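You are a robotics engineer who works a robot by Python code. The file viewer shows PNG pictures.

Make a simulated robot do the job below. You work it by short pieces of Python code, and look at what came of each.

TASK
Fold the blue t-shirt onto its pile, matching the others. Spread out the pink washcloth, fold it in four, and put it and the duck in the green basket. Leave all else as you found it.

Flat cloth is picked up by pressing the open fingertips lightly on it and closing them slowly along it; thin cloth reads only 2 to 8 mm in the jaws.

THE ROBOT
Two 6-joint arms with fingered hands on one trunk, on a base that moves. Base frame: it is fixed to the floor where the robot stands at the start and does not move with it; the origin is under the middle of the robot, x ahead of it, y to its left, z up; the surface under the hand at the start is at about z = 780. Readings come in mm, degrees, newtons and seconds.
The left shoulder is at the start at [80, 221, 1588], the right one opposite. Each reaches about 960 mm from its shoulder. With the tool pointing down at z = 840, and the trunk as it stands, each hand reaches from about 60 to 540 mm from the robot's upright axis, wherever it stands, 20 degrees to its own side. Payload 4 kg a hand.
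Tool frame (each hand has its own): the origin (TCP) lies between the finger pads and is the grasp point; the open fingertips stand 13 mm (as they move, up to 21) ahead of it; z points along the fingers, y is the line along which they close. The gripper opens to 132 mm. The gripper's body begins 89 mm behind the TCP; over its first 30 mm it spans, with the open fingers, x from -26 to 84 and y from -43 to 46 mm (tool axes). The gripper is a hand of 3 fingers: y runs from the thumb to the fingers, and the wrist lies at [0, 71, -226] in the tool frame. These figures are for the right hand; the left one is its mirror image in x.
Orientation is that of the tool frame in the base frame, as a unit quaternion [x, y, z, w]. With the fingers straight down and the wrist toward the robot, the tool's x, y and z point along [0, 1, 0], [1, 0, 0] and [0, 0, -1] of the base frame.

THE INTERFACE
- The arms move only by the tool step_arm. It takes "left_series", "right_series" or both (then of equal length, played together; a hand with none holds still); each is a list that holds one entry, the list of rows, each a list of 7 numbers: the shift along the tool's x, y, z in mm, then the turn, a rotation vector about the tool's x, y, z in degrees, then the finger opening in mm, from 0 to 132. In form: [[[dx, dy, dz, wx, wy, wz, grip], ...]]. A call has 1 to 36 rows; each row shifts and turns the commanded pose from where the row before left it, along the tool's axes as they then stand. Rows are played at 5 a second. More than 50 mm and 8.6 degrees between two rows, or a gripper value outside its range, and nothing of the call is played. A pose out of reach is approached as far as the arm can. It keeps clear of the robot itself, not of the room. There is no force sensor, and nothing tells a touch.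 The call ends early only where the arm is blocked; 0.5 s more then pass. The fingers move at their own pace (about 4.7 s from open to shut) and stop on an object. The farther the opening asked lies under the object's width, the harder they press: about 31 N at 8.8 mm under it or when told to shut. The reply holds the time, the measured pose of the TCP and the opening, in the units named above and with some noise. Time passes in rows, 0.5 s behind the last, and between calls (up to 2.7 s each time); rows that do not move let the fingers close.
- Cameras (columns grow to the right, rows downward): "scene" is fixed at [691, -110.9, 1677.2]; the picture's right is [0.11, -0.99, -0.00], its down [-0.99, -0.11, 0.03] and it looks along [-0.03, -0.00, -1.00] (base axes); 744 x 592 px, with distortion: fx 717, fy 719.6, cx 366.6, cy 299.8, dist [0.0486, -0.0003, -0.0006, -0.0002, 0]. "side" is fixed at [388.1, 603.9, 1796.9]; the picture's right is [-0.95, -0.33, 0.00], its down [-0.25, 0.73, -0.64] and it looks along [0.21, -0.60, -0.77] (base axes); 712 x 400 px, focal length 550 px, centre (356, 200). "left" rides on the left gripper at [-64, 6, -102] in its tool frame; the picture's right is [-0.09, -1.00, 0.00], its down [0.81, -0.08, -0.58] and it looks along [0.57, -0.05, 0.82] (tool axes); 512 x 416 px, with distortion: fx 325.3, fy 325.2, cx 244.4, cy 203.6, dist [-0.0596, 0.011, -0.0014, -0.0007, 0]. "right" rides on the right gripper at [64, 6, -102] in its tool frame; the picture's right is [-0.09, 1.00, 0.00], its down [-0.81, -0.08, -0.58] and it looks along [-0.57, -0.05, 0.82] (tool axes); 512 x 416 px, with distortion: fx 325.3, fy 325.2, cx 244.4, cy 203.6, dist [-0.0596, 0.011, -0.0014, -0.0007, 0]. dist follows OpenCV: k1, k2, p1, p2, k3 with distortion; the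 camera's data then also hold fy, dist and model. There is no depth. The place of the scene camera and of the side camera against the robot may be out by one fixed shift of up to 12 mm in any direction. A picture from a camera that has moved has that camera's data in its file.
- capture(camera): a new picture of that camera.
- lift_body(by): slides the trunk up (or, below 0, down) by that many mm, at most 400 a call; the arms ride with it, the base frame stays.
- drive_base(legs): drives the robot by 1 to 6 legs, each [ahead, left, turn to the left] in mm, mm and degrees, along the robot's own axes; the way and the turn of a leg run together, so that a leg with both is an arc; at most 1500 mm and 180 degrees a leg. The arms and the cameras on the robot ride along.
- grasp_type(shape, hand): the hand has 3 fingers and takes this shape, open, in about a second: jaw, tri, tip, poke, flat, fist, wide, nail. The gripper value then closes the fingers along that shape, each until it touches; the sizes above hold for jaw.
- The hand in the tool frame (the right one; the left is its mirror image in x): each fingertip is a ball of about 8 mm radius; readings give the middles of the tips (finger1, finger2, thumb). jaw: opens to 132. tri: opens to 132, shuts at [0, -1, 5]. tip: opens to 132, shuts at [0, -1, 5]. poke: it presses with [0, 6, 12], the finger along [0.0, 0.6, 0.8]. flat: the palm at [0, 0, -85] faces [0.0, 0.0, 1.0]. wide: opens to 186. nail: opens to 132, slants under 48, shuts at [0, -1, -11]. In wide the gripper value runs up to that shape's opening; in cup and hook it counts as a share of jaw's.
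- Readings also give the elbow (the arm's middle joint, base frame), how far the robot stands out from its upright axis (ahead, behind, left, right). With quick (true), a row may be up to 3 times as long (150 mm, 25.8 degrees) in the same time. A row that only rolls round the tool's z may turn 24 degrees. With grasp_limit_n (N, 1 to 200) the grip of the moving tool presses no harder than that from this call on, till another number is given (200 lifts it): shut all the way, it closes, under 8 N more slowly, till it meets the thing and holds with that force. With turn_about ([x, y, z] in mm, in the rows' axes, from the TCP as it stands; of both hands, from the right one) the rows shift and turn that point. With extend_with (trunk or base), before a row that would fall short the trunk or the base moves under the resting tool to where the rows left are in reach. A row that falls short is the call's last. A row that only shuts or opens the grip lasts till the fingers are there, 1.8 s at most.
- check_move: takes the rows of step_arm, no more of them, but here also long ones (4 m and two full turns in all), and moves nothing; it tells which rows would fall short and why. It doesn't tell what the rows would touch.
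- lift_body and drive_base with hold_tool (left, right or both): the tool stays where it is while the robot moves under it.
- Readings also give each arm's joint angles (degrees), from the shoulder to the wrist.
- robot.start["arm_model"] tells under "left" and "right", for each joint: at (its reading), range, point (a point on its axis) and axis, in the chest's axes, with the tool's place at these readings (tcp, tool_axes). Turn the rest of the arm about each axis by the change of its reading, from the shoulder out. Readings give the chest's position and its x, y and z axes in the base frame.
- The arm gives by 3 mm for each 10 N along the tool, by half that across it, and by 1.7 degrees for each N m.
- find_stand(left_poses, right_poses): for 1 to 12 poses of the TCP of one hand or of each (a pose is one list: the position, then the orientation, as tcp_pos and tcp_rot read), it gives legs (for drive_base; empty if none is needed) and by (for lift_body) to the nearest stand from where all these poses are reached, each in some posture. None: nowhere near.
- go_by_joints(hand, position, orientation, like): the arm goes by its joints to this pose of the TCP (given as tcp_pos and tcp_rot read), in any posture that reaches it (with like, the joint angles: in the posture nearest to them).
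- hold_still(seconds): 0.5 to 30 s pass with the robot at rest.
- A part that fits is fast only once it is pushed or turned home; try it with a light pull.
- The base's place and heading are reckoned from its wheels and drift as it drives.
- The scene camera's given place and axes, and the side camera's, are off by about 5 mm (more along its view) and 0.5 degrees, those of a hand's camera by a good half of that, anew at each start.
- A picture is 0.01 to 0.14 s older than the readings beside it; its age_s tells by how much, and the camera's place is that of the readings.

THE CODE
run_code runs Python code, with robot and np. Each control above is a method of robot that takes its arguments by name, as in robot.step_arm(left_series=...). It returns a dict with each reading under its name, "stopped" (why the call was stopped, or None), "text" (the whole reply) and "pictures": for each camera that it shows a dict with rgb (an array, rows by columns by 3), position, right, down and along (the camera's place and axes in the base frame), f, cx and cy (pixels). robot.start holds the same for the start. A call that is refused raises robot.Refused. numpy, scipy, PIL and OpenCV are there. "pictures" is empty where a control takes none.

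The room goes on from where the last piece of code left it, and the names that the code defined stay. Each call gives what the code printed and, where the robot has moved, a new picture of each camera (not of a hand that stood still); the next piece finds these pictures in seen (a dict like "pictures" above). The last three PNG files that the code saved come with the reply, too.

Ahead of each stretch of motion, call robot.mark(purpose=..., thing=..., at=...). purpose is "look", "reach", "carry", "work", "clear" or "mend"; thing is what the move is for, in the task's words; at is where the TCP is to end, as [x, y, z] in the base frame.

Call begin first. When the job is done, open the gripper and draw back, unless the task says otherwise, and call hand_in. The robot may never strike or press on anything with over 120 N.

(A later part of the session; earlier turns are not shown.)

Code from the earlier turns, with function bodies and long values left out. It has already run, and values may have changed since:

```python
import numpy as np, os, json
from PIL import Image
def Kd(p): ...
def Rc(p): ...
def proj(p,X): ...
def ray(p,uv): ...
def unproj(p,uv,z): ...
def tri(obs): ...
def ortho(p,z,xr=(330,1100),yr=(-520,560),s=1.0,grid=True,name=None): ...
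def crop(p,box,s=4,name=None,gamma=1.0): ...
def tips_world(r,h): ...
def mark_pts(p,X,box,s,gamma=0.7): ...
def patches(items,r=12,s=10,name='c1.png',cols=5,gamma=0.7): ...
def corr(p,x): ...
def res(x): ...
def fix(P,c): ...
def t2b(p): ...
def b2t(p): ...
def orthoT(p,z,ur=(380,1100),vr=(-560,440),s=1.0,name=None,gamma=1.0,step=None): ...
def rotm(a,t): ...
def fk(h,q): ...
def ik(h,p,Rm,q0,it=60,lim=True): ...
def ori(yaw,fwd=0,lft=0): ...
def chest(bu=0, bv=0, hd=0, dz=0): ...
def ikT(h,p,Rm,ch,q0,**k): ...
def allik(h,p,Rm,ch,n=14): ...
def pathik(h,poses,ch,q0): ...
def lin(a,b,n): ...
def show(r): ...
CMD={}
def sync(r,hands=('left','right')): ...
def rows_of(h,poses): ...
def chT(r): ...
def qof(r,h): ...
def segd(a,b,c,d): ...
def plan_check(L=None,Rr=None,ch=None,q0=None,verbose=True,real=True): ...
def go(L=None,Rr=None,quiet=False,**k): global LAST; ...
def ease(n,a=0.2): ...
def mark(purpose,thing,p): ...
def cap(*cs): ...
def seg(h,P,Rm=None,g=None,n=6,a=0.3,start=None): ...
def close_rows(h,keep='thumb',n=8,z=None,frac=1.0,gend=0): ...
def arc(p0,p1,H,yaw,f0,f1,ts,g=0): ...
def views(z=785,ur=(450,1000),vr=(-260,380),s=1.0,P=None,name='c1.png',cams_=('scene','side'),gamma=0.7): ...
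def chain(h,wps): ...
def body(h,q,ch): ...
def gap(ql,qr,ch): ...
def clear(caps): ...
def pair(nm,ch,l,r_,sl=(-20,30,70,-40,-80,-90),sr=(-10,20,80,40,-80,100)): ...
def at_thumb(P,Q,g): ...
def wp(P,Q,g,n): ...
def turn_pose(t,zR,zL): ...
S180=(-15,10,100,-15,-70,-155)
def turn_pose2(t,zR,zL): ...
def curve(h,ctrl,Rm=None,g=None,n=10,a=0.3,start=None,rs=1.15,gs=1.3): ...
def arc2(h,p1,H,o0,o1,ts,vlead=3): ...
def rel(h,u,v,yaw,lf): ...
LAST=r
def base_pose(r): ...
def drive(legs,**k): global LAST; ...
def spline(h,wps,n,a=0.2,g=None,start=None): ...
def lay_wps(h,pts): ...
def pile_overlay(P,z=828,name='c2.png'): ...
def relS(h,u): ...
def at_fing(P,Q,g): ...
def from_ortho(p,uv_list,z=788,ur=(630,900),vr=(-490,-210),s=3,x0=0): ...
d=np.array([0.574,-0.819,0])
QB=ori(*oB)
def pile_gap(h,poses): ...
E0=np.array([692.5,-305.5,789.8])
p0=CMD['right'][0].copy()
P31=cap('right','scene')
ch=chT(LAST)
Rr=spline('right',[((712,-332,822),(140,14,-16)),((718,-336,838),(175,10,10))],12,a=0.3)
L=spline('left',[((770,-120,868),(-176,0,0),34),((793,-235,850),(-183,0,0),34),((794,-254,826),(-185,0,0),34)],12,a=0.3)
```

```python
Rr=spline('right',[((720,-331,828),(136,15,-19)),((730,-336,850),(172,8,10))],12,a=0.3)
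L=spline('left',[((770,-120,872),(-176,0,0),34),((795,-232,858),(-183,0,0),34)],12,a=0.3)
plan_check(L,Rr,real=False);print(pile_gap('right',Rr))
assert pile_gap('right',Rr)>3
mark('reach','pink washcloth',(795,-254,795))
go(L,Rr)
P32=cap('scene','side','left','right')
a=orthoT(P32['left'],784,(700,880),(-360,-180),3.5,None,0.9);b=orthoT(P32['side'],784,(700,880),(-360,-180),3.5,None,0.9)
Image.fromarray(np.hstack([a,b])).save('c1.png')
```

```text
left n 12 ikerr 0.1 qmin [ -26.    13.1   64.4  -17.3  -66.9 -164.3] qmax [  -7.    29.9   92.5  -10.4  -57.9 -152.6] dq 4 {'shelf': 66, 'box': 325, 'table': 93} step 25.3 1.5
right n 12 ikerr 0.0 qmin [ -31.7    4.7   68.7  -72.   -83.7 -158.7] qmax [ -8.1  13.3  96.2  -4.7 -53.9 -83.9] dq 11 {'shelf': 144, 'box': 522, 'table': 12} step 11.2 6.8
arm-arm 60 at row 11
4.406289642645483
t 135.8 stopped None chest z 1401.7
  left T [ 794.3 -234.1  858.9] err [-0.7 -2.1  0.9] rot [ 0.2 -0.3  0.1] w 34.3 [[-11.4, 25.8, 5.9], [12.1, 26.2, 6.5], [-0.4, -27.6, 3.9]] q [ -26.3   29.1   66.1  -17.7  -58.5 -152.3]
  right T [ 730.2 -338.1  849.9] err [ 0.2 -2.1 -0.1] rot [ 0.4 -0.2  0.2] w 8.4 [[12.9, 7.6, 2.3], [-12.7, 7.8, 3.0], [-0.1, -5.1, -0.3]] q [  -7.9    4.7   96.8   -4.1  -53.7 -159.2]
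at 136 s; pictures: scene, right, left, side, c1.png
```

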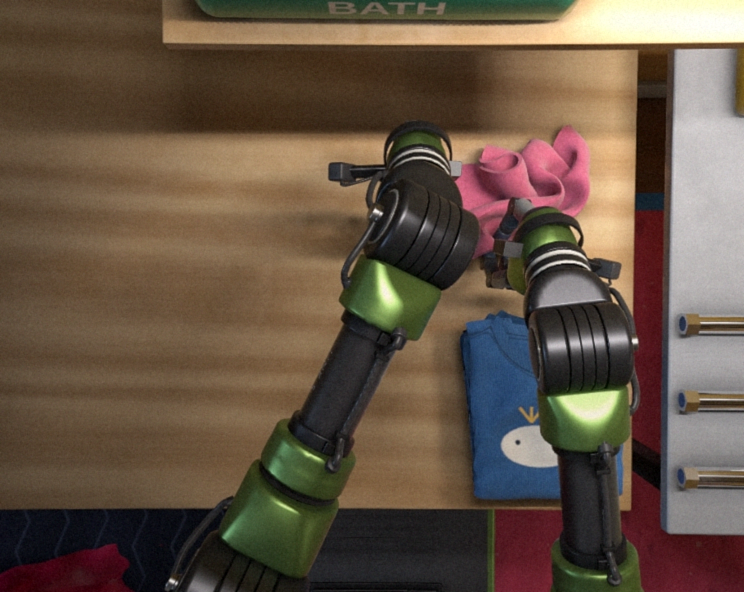

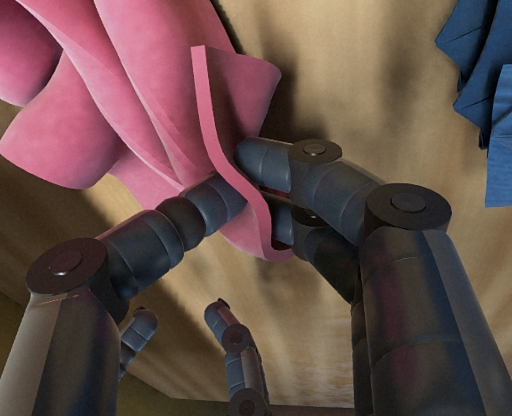

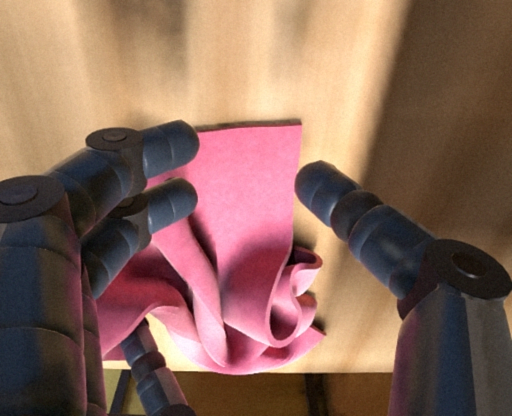

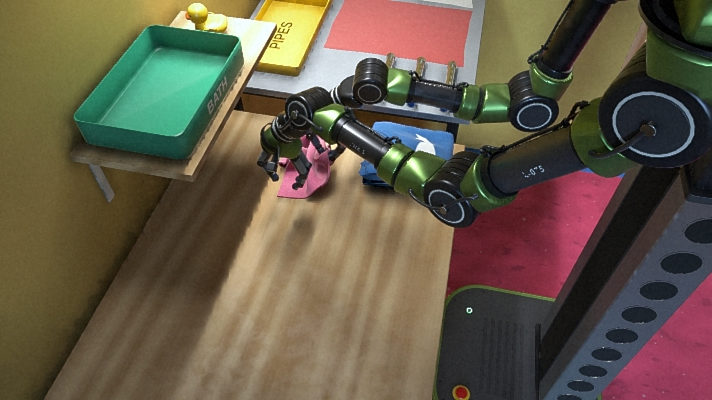

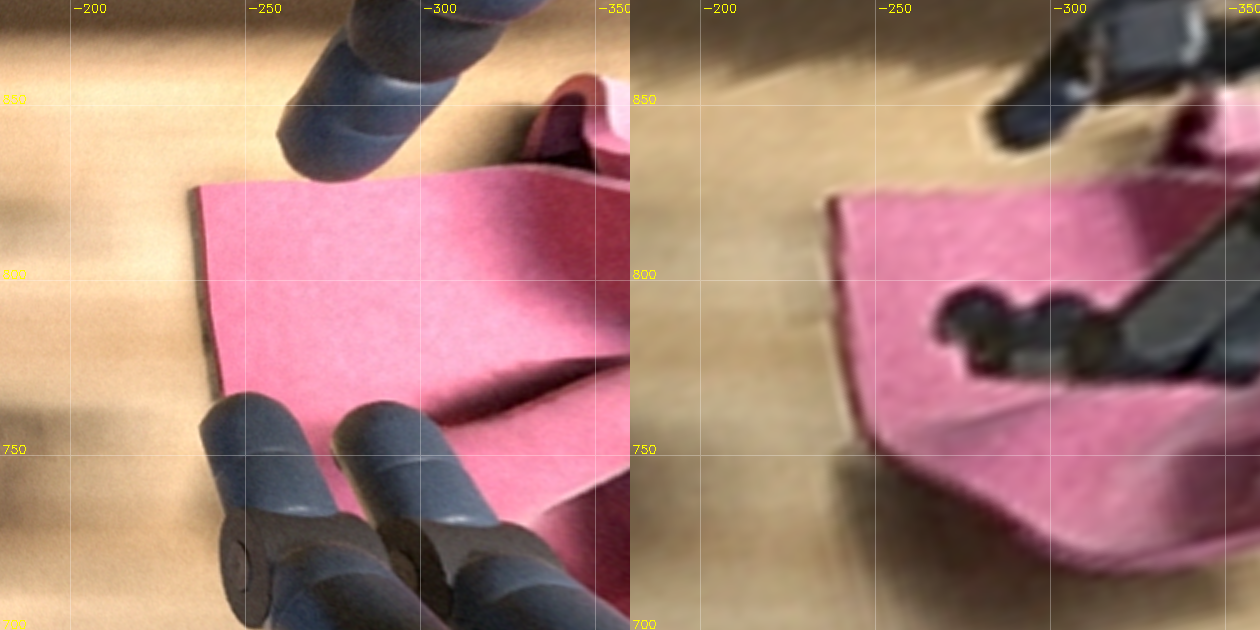

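```python
QA=ori(-176,-2,0)
L=curve('left',[(795,-255,835),(793.5,-255,792)],QA,34,n=7,a=0.4)
plan_check(L,None,real=False)
go(L)
L=close_rows('left','fingers',n=9,z=791.5,frac=1.0)
go(L)
P33=cap('left');crop(P33['left'],(100,40,400,340),3,'c1.png',0.9);
```

```text
left n 7 ikerr 0.0 qmin [ -28.4   30.    41.7  -26.3  -57.6 -151.9] qmax [ -26.1   36.9   63.8  -17.6  -48.4 -135.3] dq 6 {'shelf': 67, 'box': 330, 'table': 28} step 17.0 2.0
arm-arm 15 at row 6
t 137.5 stopped None chest z 1402.0
  left T [ 793.8 -257.7  797.1] err [ 0.3 -2.7  5.1] rot [ 0.1 -0.5 -0.4] w 34.6 [[-11.8, 25.1, 6.6], [12.1, 26.2, 6.5], [-0.1, -26.6, 3.9]] q [ -28.8   35.8   44.6  -26.3  -49.6 -135.9]
t 139.9 stopped None chest z 1401.8
  left T [ 776.9 -258.6  794.1] err [ 0.4 -2.4  2.6] rot [ 0.1 -0.3 -0.4] w 12.2 [[-12.5, 8.1, 2.0], [12.0, 8.3, 2.0], [-0.4, -6.2, -1.0]] q [ -29.7   32.2   50.4  -25.8  -52.  -136.3]
at 140 s; pictures: scene, left, side, c1.png
```

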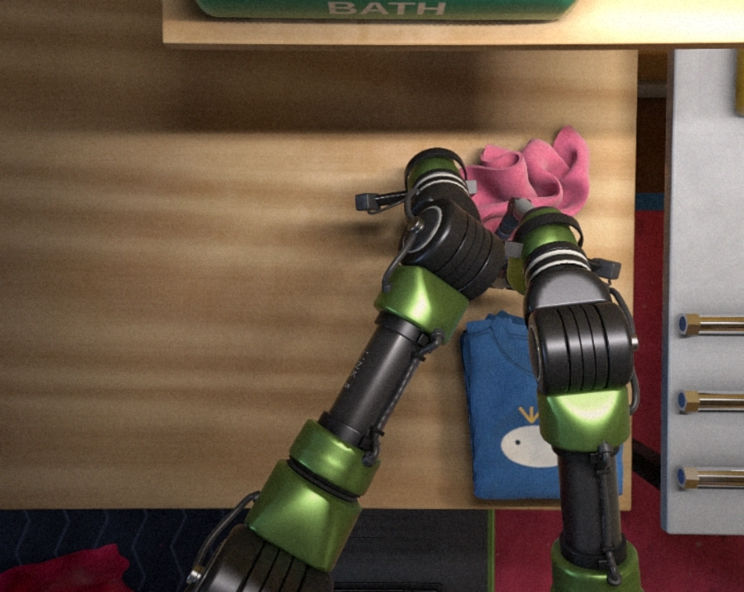

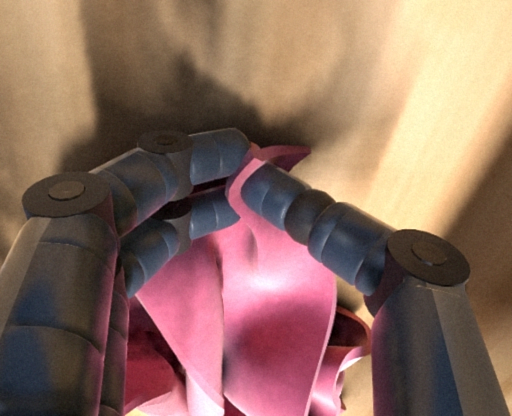

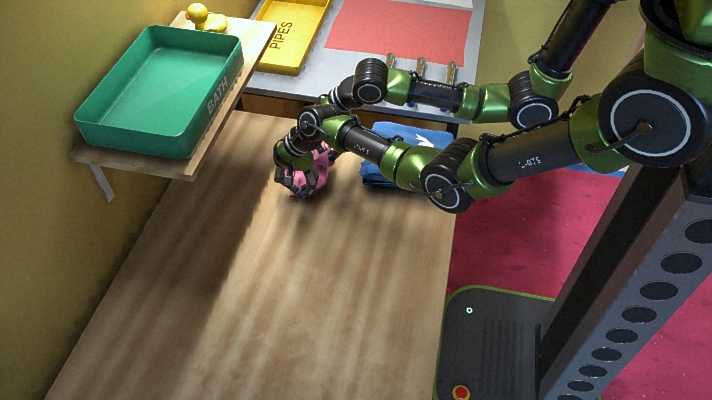

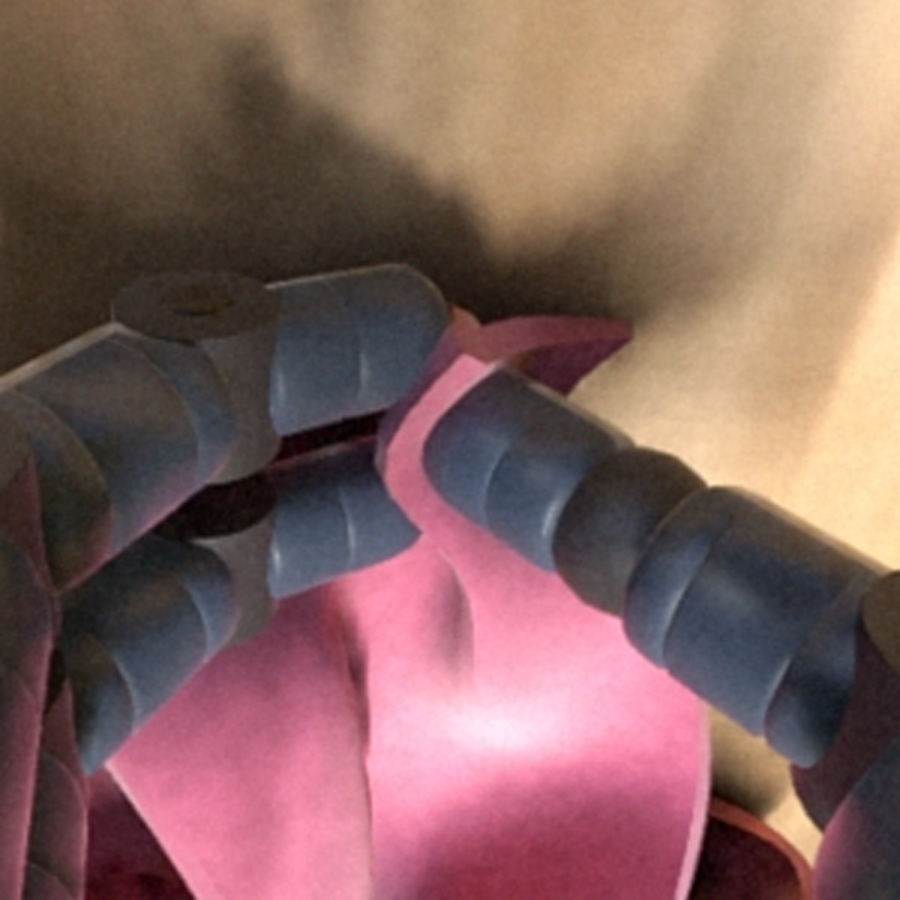

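```python
for h in('left','right'): CMD[h][0]=CMD[h][0]+[0,-2,0]
L=spline('left',[((778,-235,840),(-170,0,0)),((772,-165,920),(-152,2,0)),((760,-85,1010),(-135,6,0)),((750,-28,1075),(-122,8,0))],20,a=0.25)
Rr=spline('right',[((735,-330,875),(174,8,8)),((742,-300,935),(177,8,4)),((748,-245,1015),(180,10,0)),((750,-205,1075),(182,10,0))],20,a=0.25)
plan_check(L,Rr);print([round(np.linalg.norm(a[0]-b[0])) for a,b in zip(L,Rr)],pile_gap('right',Rr))
```

```text
left n 20 ikerr 0.1 qmin [ -29.4   23.6   48.6  -40.8 -105.5 -135.5] qmax [ -12.8   33.1  107.1  -26.   -51.7 -128. ] dq 5 {'shelf': 69, 'box': 330, 'table': 30} step 24.9 4.2
right n 20 ikerr 0.1 qmin [ -27.1    5.5   96.1  -19.2  -85.7 -162. ] qmax [  -8.1   26.   106.7   -4.7  -54.2 -159. ] dq 3 {'shelf': 78, 'box': 536, 'table': 81} step 17.7 1.3
arm-arm 5 at row 5
every row is in reach
left fingertips at the last pose, as now bent (base frame): [[734.0, 56.0, 1072.0], [755.0, 45.0, 1075.0], [750.0, 63.0, 1077.0]]
right fingertips at the last pose, as now bent (base frame): [[764.0, -131.0, 1071.0], [759.0, -108.0, 1071.0], [773.0, -118.0, 1076.0]]
[109, 109, 109, 109, 110, 114, 120, 126, 131, 136, 140, 145, 150, 156, 162, 167, 171, 174, 176, 177] 28.311383324439227
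at 140 s; pictures: scene, side
```

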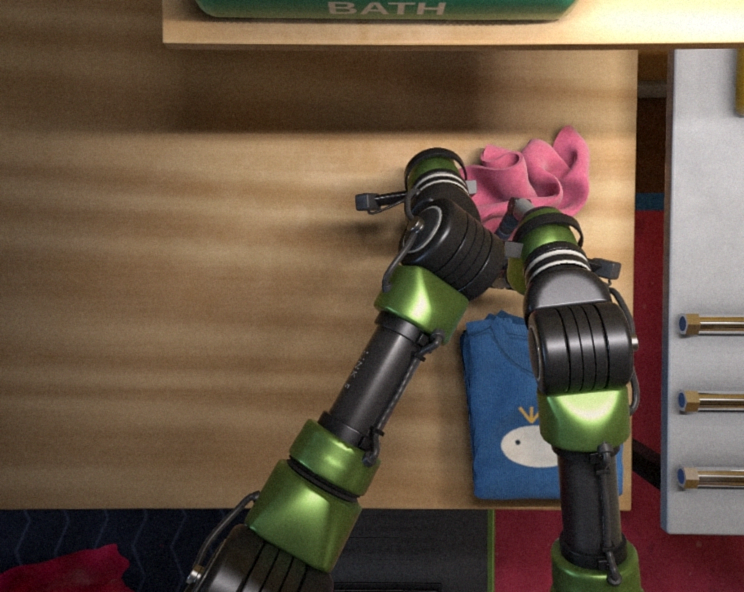

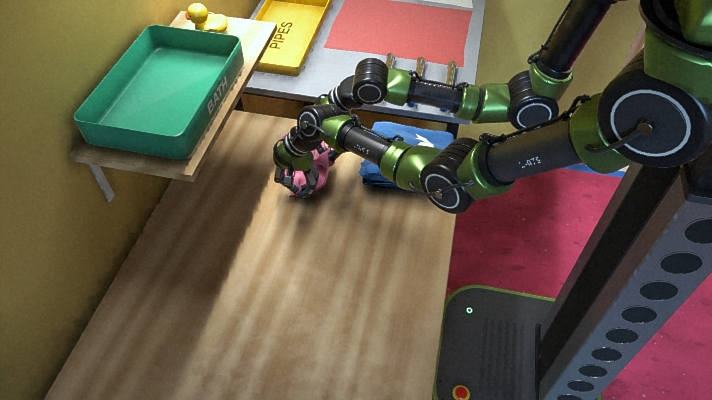

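```python
L=spline('left',[((778,-205,832),(-174,0,-4)),((772,-140,910),(-158,2,-5)),((760,-72,1005),(-138,6,-4)),((750,-28,1075),(-122,8,-3))],20,a=0.25)
Rr=spline('right',[((735,-334,875),(174,8,10)),((742,-303,935),(177,8,6)),((748,-245,1015),(180,10,2)),((750,-205,1075),(182,10,0))],20,a=0.25)
plan_check(L,Rr,real=False);print([round(np.linalg.norm(a[0]-b[0])) for a,b in zip(L,Rr)])
g=min(gap(a,b,chT(LAST))[0] for a,b in zip(pathik('left',[(p,q) for p,q,_ in L],chT(LAST),qof(LAST,'left'))[0],pathik('right',[(p,q) for p,q,_ in Rr],chT(LAST),qof(LAST,'right'))[0]))
assert g>12,g
mark('work','pink washcloth',Rr[-1][0])
go(L,Rr)
P34=cap('scene','side','left','right')
crop(P34['side'],(170,60,440,300),4,'c1.png',0.8);
```

```text
left n 20 ikerr 0.1 qmin [ -29.3   20.8   48.7  -37.4 -106.1 -143.4] qmax [ -11.4   32.9  107.8  -19.1  -51.4 -127.4] dq 6 {'shelf': 71, 'box': 329, 'table': 29} step 24.8 4.7
right n 20 ikerr 0.1 qmin [ -27.1    5.4   96.1  -19.2  -85.7 -162. ] qmax [  -8.    26.   107.1   -3.2  -54.2 -159.1] dq 3 {'shelf': 78, 'box': 536, 'table': 81} step 18.1 1.3
arm-arm 11 at row 0
[111, 115, 123, 132, 141, 148, 151, 155, 157, 159, 161, 163, 165, 167, 170, 172, 174, 176, 177, 177]
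Traceback (most recent call last):
  File "code74", line 6, in <module>
    assert g>12,g
           ^^^^
AssertionError: 11.338980994355367
at 140 s; pictures: none, as the robot has not moved
```

```python
mark('work','pink washcloth',Rr[-1][0])
go(L,Rr)
P34=cap('scene','side','left','right')
crop(P34['side'],(170,60,440,300),4,'c1.png',0.8);
```

```text
t 144.3 stopped None chest z 1401.7
  left T [ 749.1  -27.8 1075.8] err [-0.9  0.2  0.8] rot [-0.1  0.2  0.1] w 11.9 [[-11.6, 6.6, 2.3], [12.0, 8.3, 2.0], [-0.4, -6.2, -1.0]] q [ -11.5   26.4  108.9  -37.6 -106.8 -127.8]
  right T [ 749.7 -203.7 1075.3] err [-0.3  1.3  0.3] rot [ 0.4  0.  -0.2] w 8.4 [[12.9, 7.6, 2.3], [-12.7, 7.8, 3.0], [-0.1, -5.1, -0.3]] q [ -27.3   25.6  107.6  -19.3  -86.2 -161.6]
at 144 s; pictures: scene, right, left, side, c1.png
```

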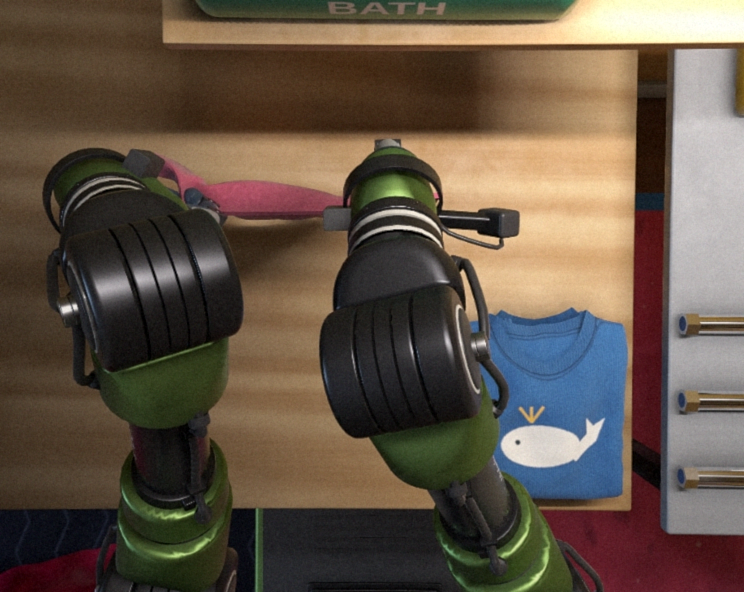

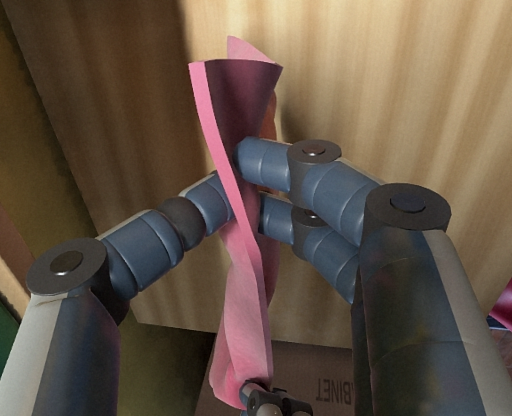

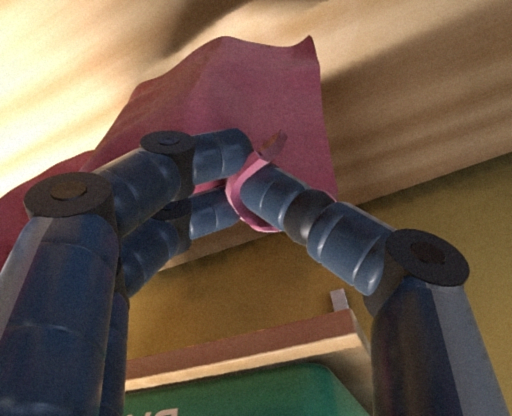

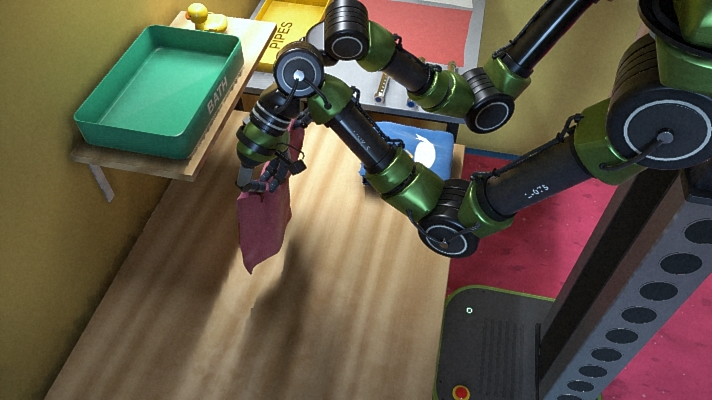

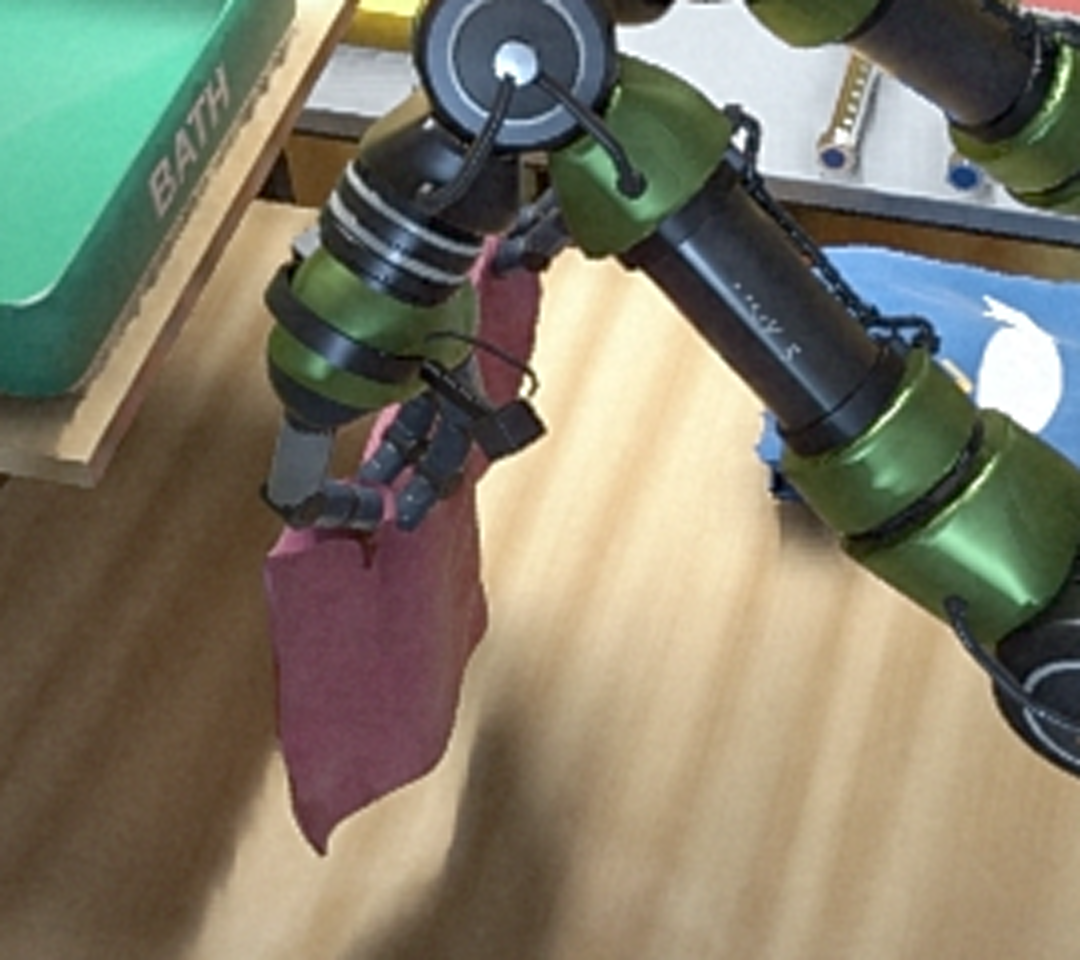

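```python
X,e=tri([(P34['side'],(250.5,273.5)),(P34['left'],(310,36))]);print('BL',b2t(X),e)
X,e=tri([(P34['side'],(281,251)),(P34['left'],(225,37))]);print('Bmid',b2t(X),e)
print('BR',b2t(unproj(P34['right'],[(229,37)],820)),b2t(unproj(P34['side'],[(291.5,217)],820)))
Image.fromarray(np.hstack([crop(P34['right'],(170,20,340,416),2.5,None,0.8),crop(P34['left'],(0,0,396,396),2.5,None,0.7)])).save('c1.png')
```

```text
BL [786.1  24.  856.3] [array([0.3, 0.1]), array([0.3, 0.7])]
Bmid [750.2 -46.6 847.9] [array([-1.8, -0.3]), array([-2.4, -3.8])]
BR [[ 808.9 -217.9  820. ]] [[ 759.4 -157.5  820. ]]
at 144 s; pictures: c1.png
```

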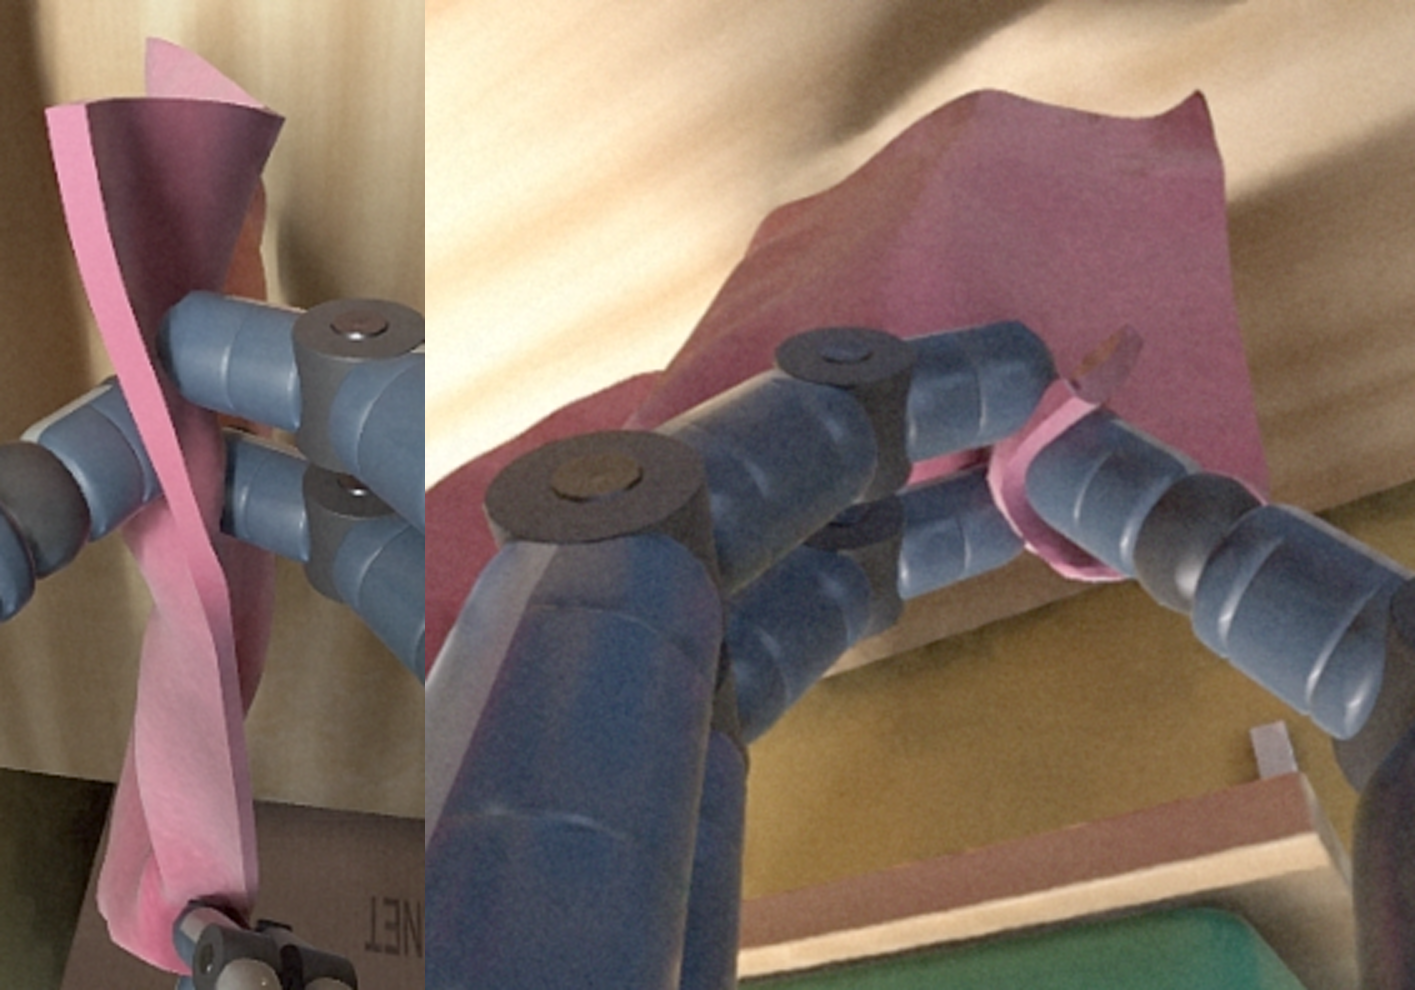

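```python
ch=chT(LAST)
def one(h,p,o,seed,ch=None):
    ch=ch or chT(LAST);q,e=ikT(h,p,ori(*o),ch,seed);c=clear(body(h,q,ch));print(h,p,o,np.round(q).astype(int),round(e,1),'shelf %.0f'%c['shelf'])
SL=(-10,10,90,-45,-80,-90)
for u in (620,):
    one('left',(u,-5,797),(-90,0,0),SL);one('left',(u,-100,860),(-90,0,10),SL);one('left',(u,-195,810),(-90,0,25),SL);one('left',(u,-115,800),(-90,0,-10),SL)
    one('right',(u,-215,797),(90,0,0),SL);one('right',(u,-120,860),(90,0,-10),SL);one('right',(u,-25,810),(90,0,-25),SL);one('right',(u,-105,800),(90,0,10),SL)
for h,v,y in (('left',-130,-180),('right',-270,180)):
    one(h,(930,v,1290),(y,10,0),S180);one(h,(935,v,1205),(y,15,0),S180);one(h,(1025,v,1103),(y,20,0),S180)
vcen=-114
def lw(pts,h):
    if h=='left': return [((u,vcen+95,z),(-116,f*0.3,-2)) for u,z,f in pts]
    return [((u,vcen-95,z+(6 if z<830 else 0)),(182,f,0)) for u,z,f in pts]
pts=[(790,1035,12),(792,1003,14),(755,992,17),(712,968,20),(662,920,25),(618,865,30),(590,825,34),(574,801,36)]
L=spline('left',lw(pts,'left'),26);Rr=spline('right',lw(pts,'right'),26)
plan_check(L,Rr);print(pile_gap('right',Rr))
```

```text
left (620, -5, 797) (-90, 0, 0) [ -13    5   90  -40 -102  -83] 0.0 shelf 216
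left (620, -100, 860) (-90, 0, 10) [ -30   13   88  -50 -115  -79] 28.8 shelf 212
left (620, -195, 810) (-90, 0, 25) [ -43   31   46  -50 -115  -56] 36.4 shelf 217
left (620, -115, 800) (-90, 0, -10) [ -22    8   88  -29 -106  -74] 0.0 shelf 212
right (620, -215, 797) (90, 0, 0) [ -35   17   74  -35 -112  -63] 0.1 shelf 211
right (620, -120, 860) (90, 0, -10) [ -46   33   58  -40 -115  -57] 57.7 shelf 208
right (620, -25, 810) (90, 0, -25) [ -54   51   17  -34 -115  -36] 70.3 shelf 261
right (620, -105, 800) (90, 0, 10) [ -41   25   65  -23 -108  -53] 0.0 shelf 208
left (930, -130, 1290) (-180, 10, 0) [ -14   65   71  -11  -87 -170] 0.1 shelf 132
left (935, -130, 1205) (-180, 15, 0) [ -14   54   77  -12  -77 -169] 0.0 shelf 47
left (1025, -130, 1103) (-180, 20, 0) [ -13   58   47  -15  -47 -163] 0.0 shelf -24
right (930, -270, 1290) (180, 10, 0) [ -14   65   70  -11  -87 -170] 0.1 shelf 132
right (935, -270, 1205) (180, 15, 0) [ -15   54   77  -12  -77 -169] 0.0 shelf 47
right (1025, -270, 1103) (180, 20, 0) [ -13   59   46  -15  -47 -163] 0.0 shelf -24
left n 26 ikerr 0.1 qmin [ -18.3  -12.8   90.1  -41.8 -106.1 -127.2] qmax [-10.   31.2 111.3 -37.6 -80.5 -92. ] dq 5 {'shelf': 64, 'box': 326, 'table': 33} step 23.3 2.2
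right n 26 ikerr 0.1 qmin [ -51.9  -15.7   96.5  -78.   -85.5 -162.1] qmax [-24.9  26.7 111.3 -18.5 -48.  -93.1] dq 7 {'shelf': 38, 'box': 537, 'table': 10} step 22.8 1.7
arm-arm 33 at row 0
every row is in reach
left fingertips at the last pose, as now bent (base frame): [[559.0, 45.0, 797.0], [581.0, 36.0, 801.0], [574.0, 53.0, 803.0]]
right fingertips at the last pose, as now bent (base frame): [[592.0, -154.0, 801.0], [588.0, -131.0, 800.0], [598.0, -141.0, 810.0]]
28.12349767249647
at 147 s; pictures: scene, side
```

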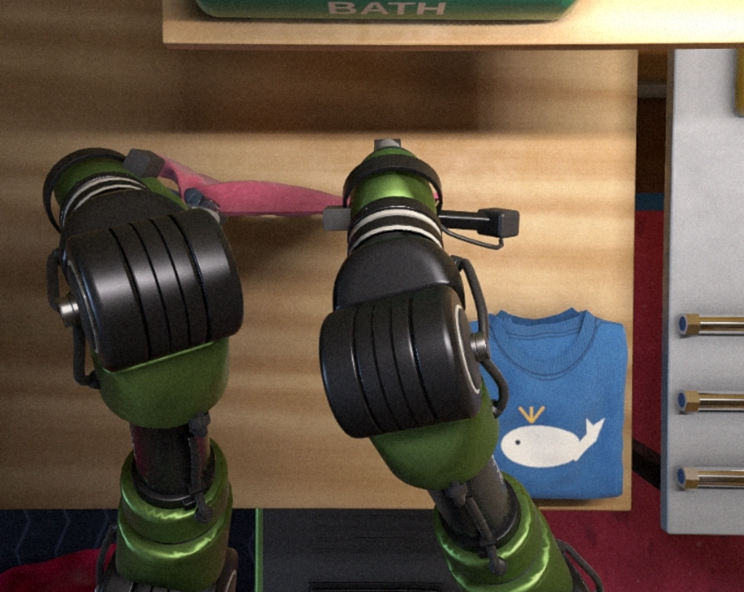

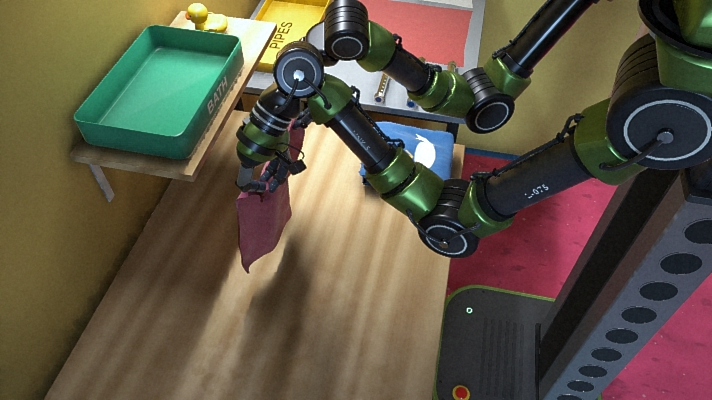

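```python
mark('work','pink washcloth',Rr[-1][0])
go(L,Rr)
P35=views(z=784,ur=(480,900),vr=(-300,100),s=1.8,gamma=0.9)
```

```text
t 152.7 stopped None chest z 1401.8
  left T [574.6 -19.9 803.1] err [ 0.6 -0.9  2.1] rot [-0.3  0.2  0. ] w 11.5 [[-12.4, 7.4, 3.0], [12.2, 8.4, 3.2], [-0.4, -6.2, -1.0]] q [-18.1 -12.8 108.2 -41.4 -80.8 -92.4]
  right T [ 574.6 -205.2  808. ] err [0.6 3.8 1. ] rot [ 0.1 -0.3  0.3] w 8.0 [[12.6, 5.7, 3.1], [-12.7, 7.8, 3.0], [-0.1, -5.1, -0.3]] q [-52.5 -15.5  98.1 -78.2 -50.2 -92.9]
at 153 s; pictures: scene, right, left, side, c1.png
```

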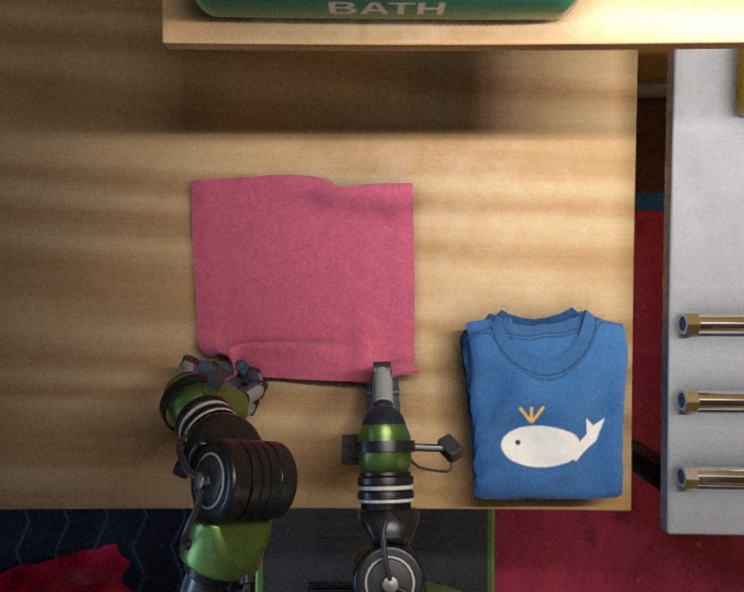

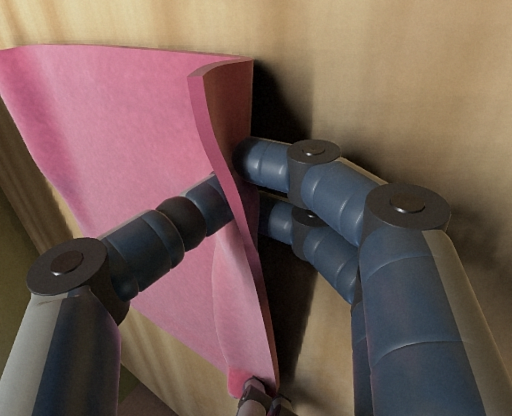

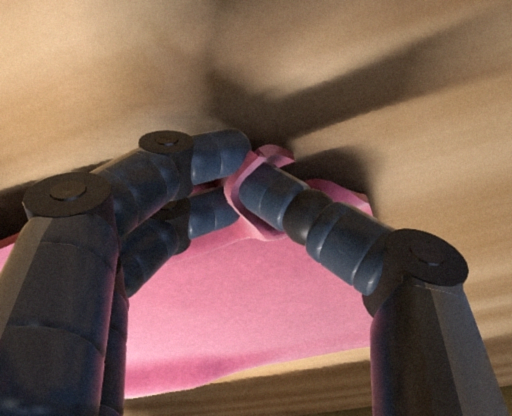

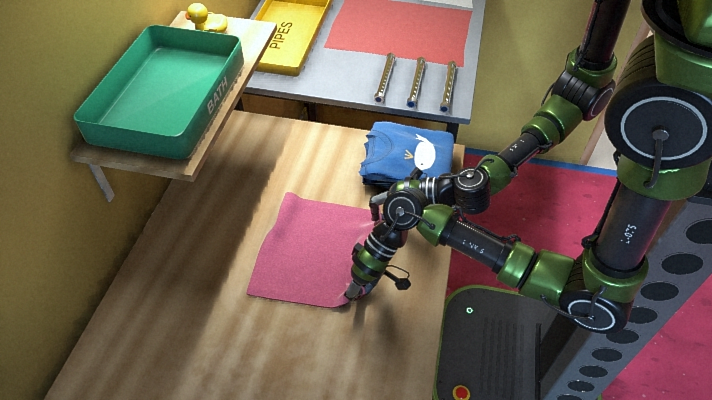

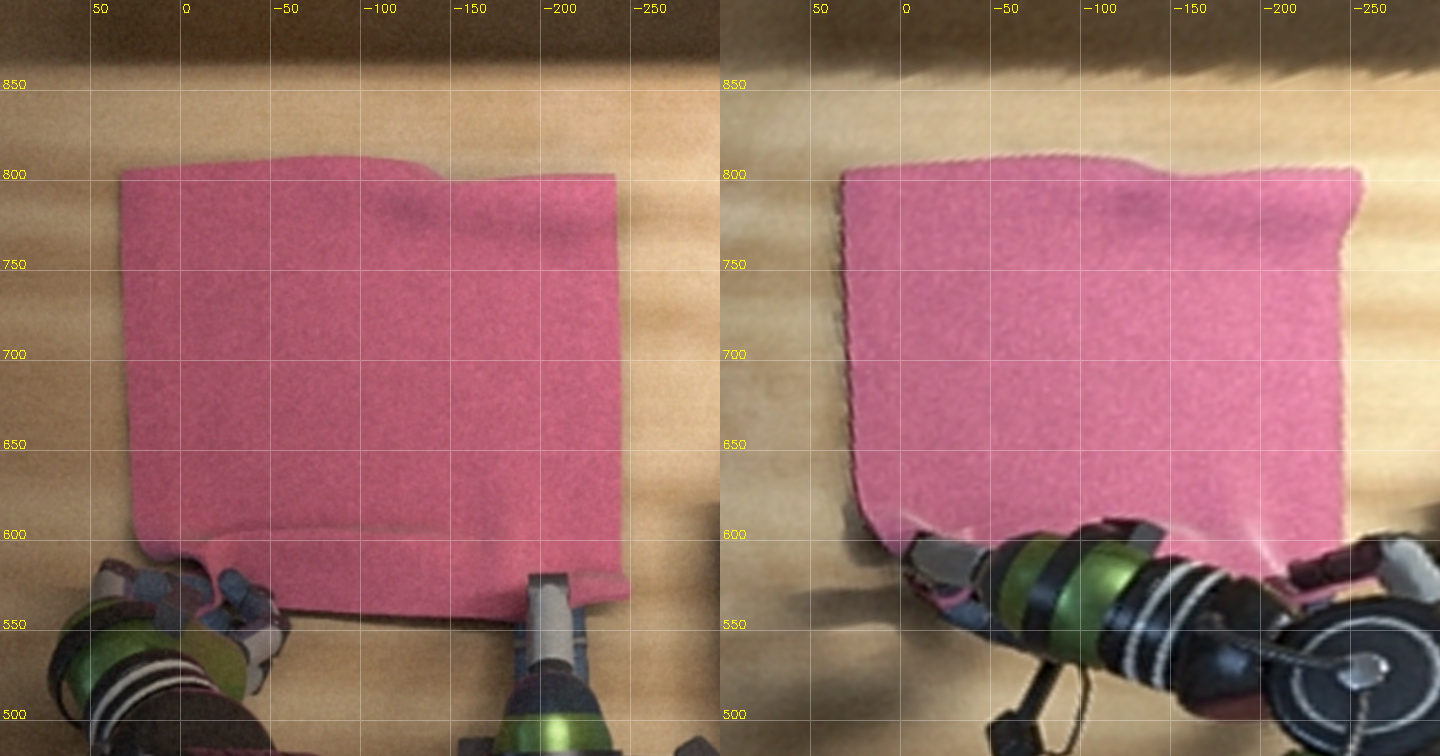

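```python
L=seg('left',(549,-21,800),n=7,a=0.4);Rr=seg('right',(549,-203,806.5),n=7,a=0.4)
plan_check(L,Rr,real=False)
go(L,Rr)
P35=views(z=784,ur=(480,900),vr=(-300,100),s=1.8,gamma=0.9)
```

```text
left n 7 ikerr 0.1 qmin [-20.1 -16.1 107.5 -42.2 -81.2 -92. ] qmax [-18.2 -12.7 110.1 -41.7 -80.4 -90.1] dq 1 {'shelf': 314, 'box': 327, 'table': 32} step 6.0 0.0
right n 7 ikerr 0.1 qmin [-56.7 -17.   98.  -78.3 -54.6 -93.1] qmax [-51.8 -15.6  99.  -77.9 -49.9 -91.4] dq 1 {'shelf': 340, 'box': 547, 'table': 9} step 6.1 0.0
arm-arm 64 at row 6
t 154.5 stopped None chest z 1401.8
  left T [549.1 -20.8 802. ] err [0.1 0.2 2. ] rot [-0.   0.3  0.1] w 11.5 [[-12.1, 7.0, 1.3], [12.2, 8.4, 3.2], [-0.4, -6.2, -1.0]] q [-20.1 -16.4 111.  -42.  -81.6 -90.5]
  right T [ 550.1 -200.9  807.4] err [1.1 2.1 0.9] rot [ 0.1 -0.2  0.2] w 8.0 [[12.6, 5.7, 3.1], [-12.7, 7.8, 3.0], [-0.1, -5.1, -0.3]] q [-57.4 -16.9  99.1 -78.6 -55.  -91.3]
at 154 s; pictures: scene, right, left, side, c1.png
```

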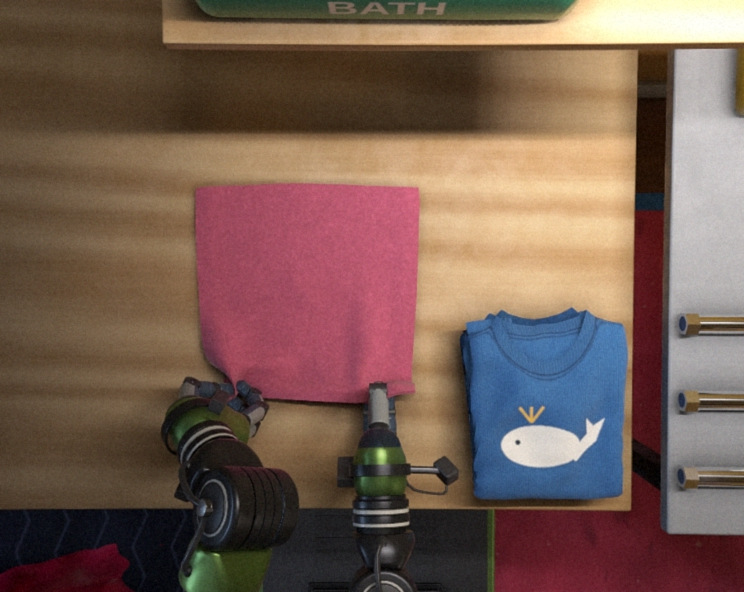

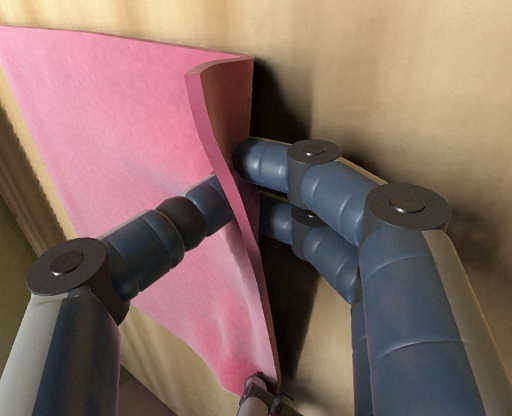

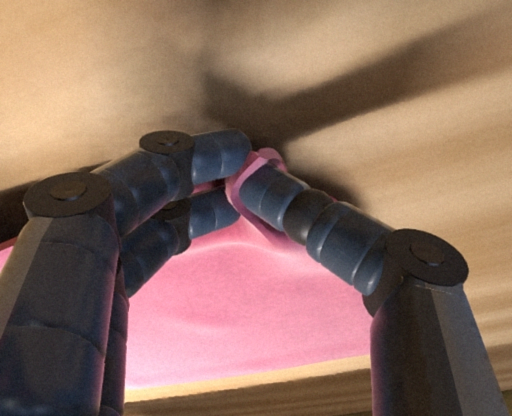

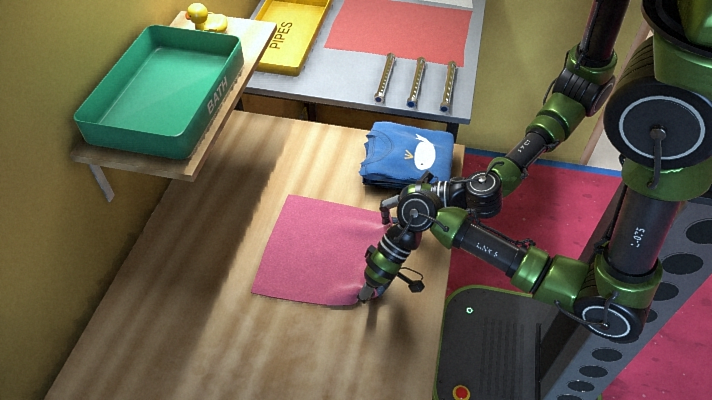

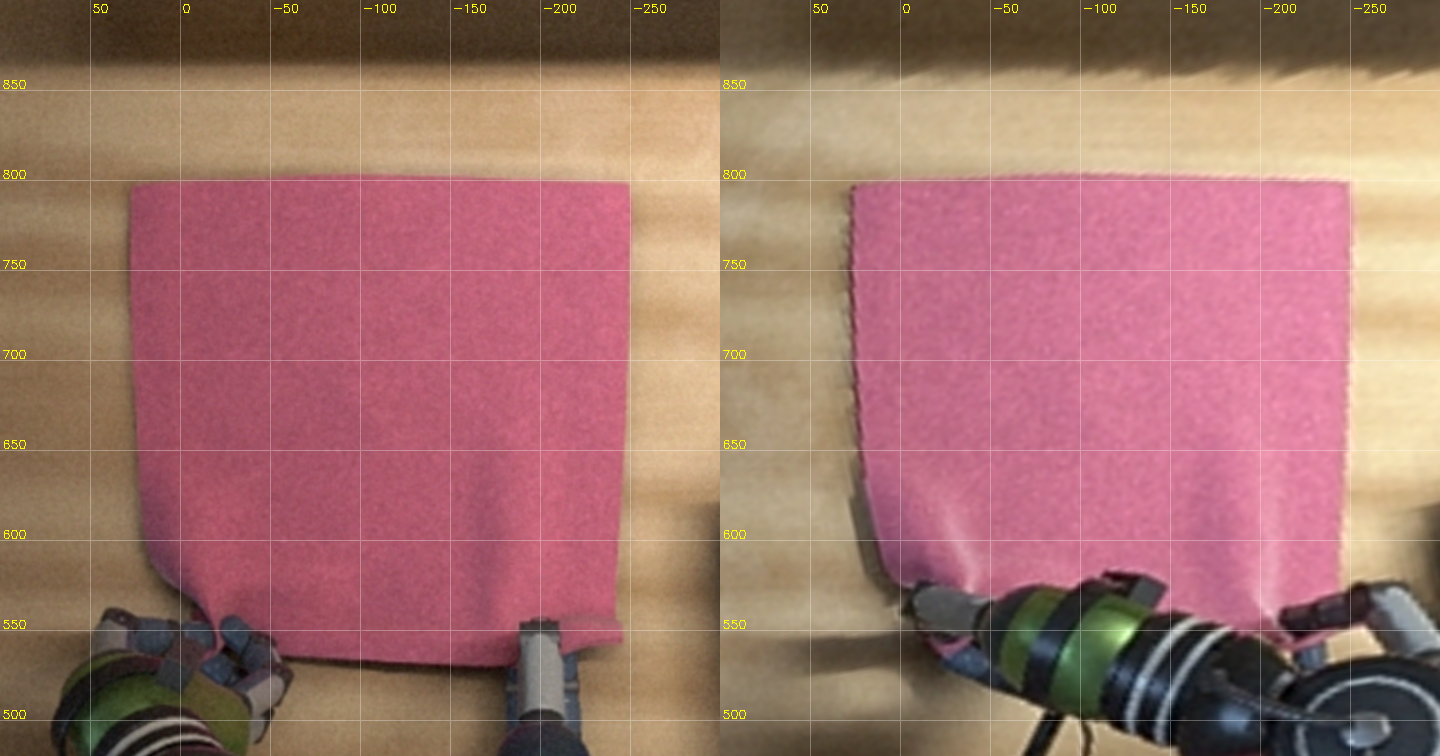

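```python
pl=CMD['left'][0].copy();pr=CMD['right'][0].copy();QL=CMD['left'][1];QR=CMD['right'][1]
L=chain('left',[(pl,QL,12,1),(pl+[2,8,4],ori(-116,6,-2),36,5),(pl+[0,12,30],ori(-120,4,0),36,3),(pl+[10,20,55],ori(-135,2,0),36,3),(pl+[40,25,62],ori(-152,0,0),36,3)])
Rr=chain('right',[(pr,QR,9,1),(pr+[1,0,8],QR,36,5),(pr+[-38,0,8],QR,36,4),(pr+[-42,-3,35],ori(182,26,0),36,2),(pr+[-10,-10,58],ori(182,14,0),36,3)])
plan_check(L,Rr,real=False);print(pile_gap('right',Rr))
mark('clear','pink washcloth',Rr[-1][0])
go(L,Rr)
P36=views(z=784,ur=(480,900),vr=(-300,100),s=1.8,gamma=0.9)
```

```text
left n 15 ikerr 0.1 qmin [ -20.1  -16.1  109.6  -42.2  -87.  -143.4] qmax [ -8.7  -9.6 117.7 -23.6 -74.1 -90.1] dq 7 {'shelf': 256, 'box': 305, 'table': 32} step 10.4 5.7
right n 15 ikerr 0.0 qmin [ -64.3  -20.3   99.   -78.3  -64.2 -131.1] qmax [-46.1 -14.  116.5 -38.9 -54.6 -90.3] dq 9 {'shelf': 326, 'box': 546, 'table': 9} step 13.7 5.0
arm-arm 64 at row 0
30.337210479493855
t 158.1 stopped None chest z 1401.7
  left T [588.5   5.5 863.4] err [-0.5  1.5  1.4] rot [-0.1  0.1 -0.4] w 35.3 [[-11.6, 25.9, 5.5], [11.6, 26.9, 4.7], [0.1, -27.4, 4.3]] q [  -8.3  -10.2  117.2  -23.   -74.1 -144.2]
  right T [ 539.6 -211.9  864.4] err [ 0.6  1.1 -0.1] rot [0.1 0.2 0. ] w 35.3 [[11.9, 25.0, 5.1], [-12.3, 25.8, 4.7], [0.3, -26.7, 4.3]] q [ -46.7  -14.1  116.8  -39.3  -64.7 -130.7]
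at 158 s; pictures: scene, right, left, side, c1.png
```

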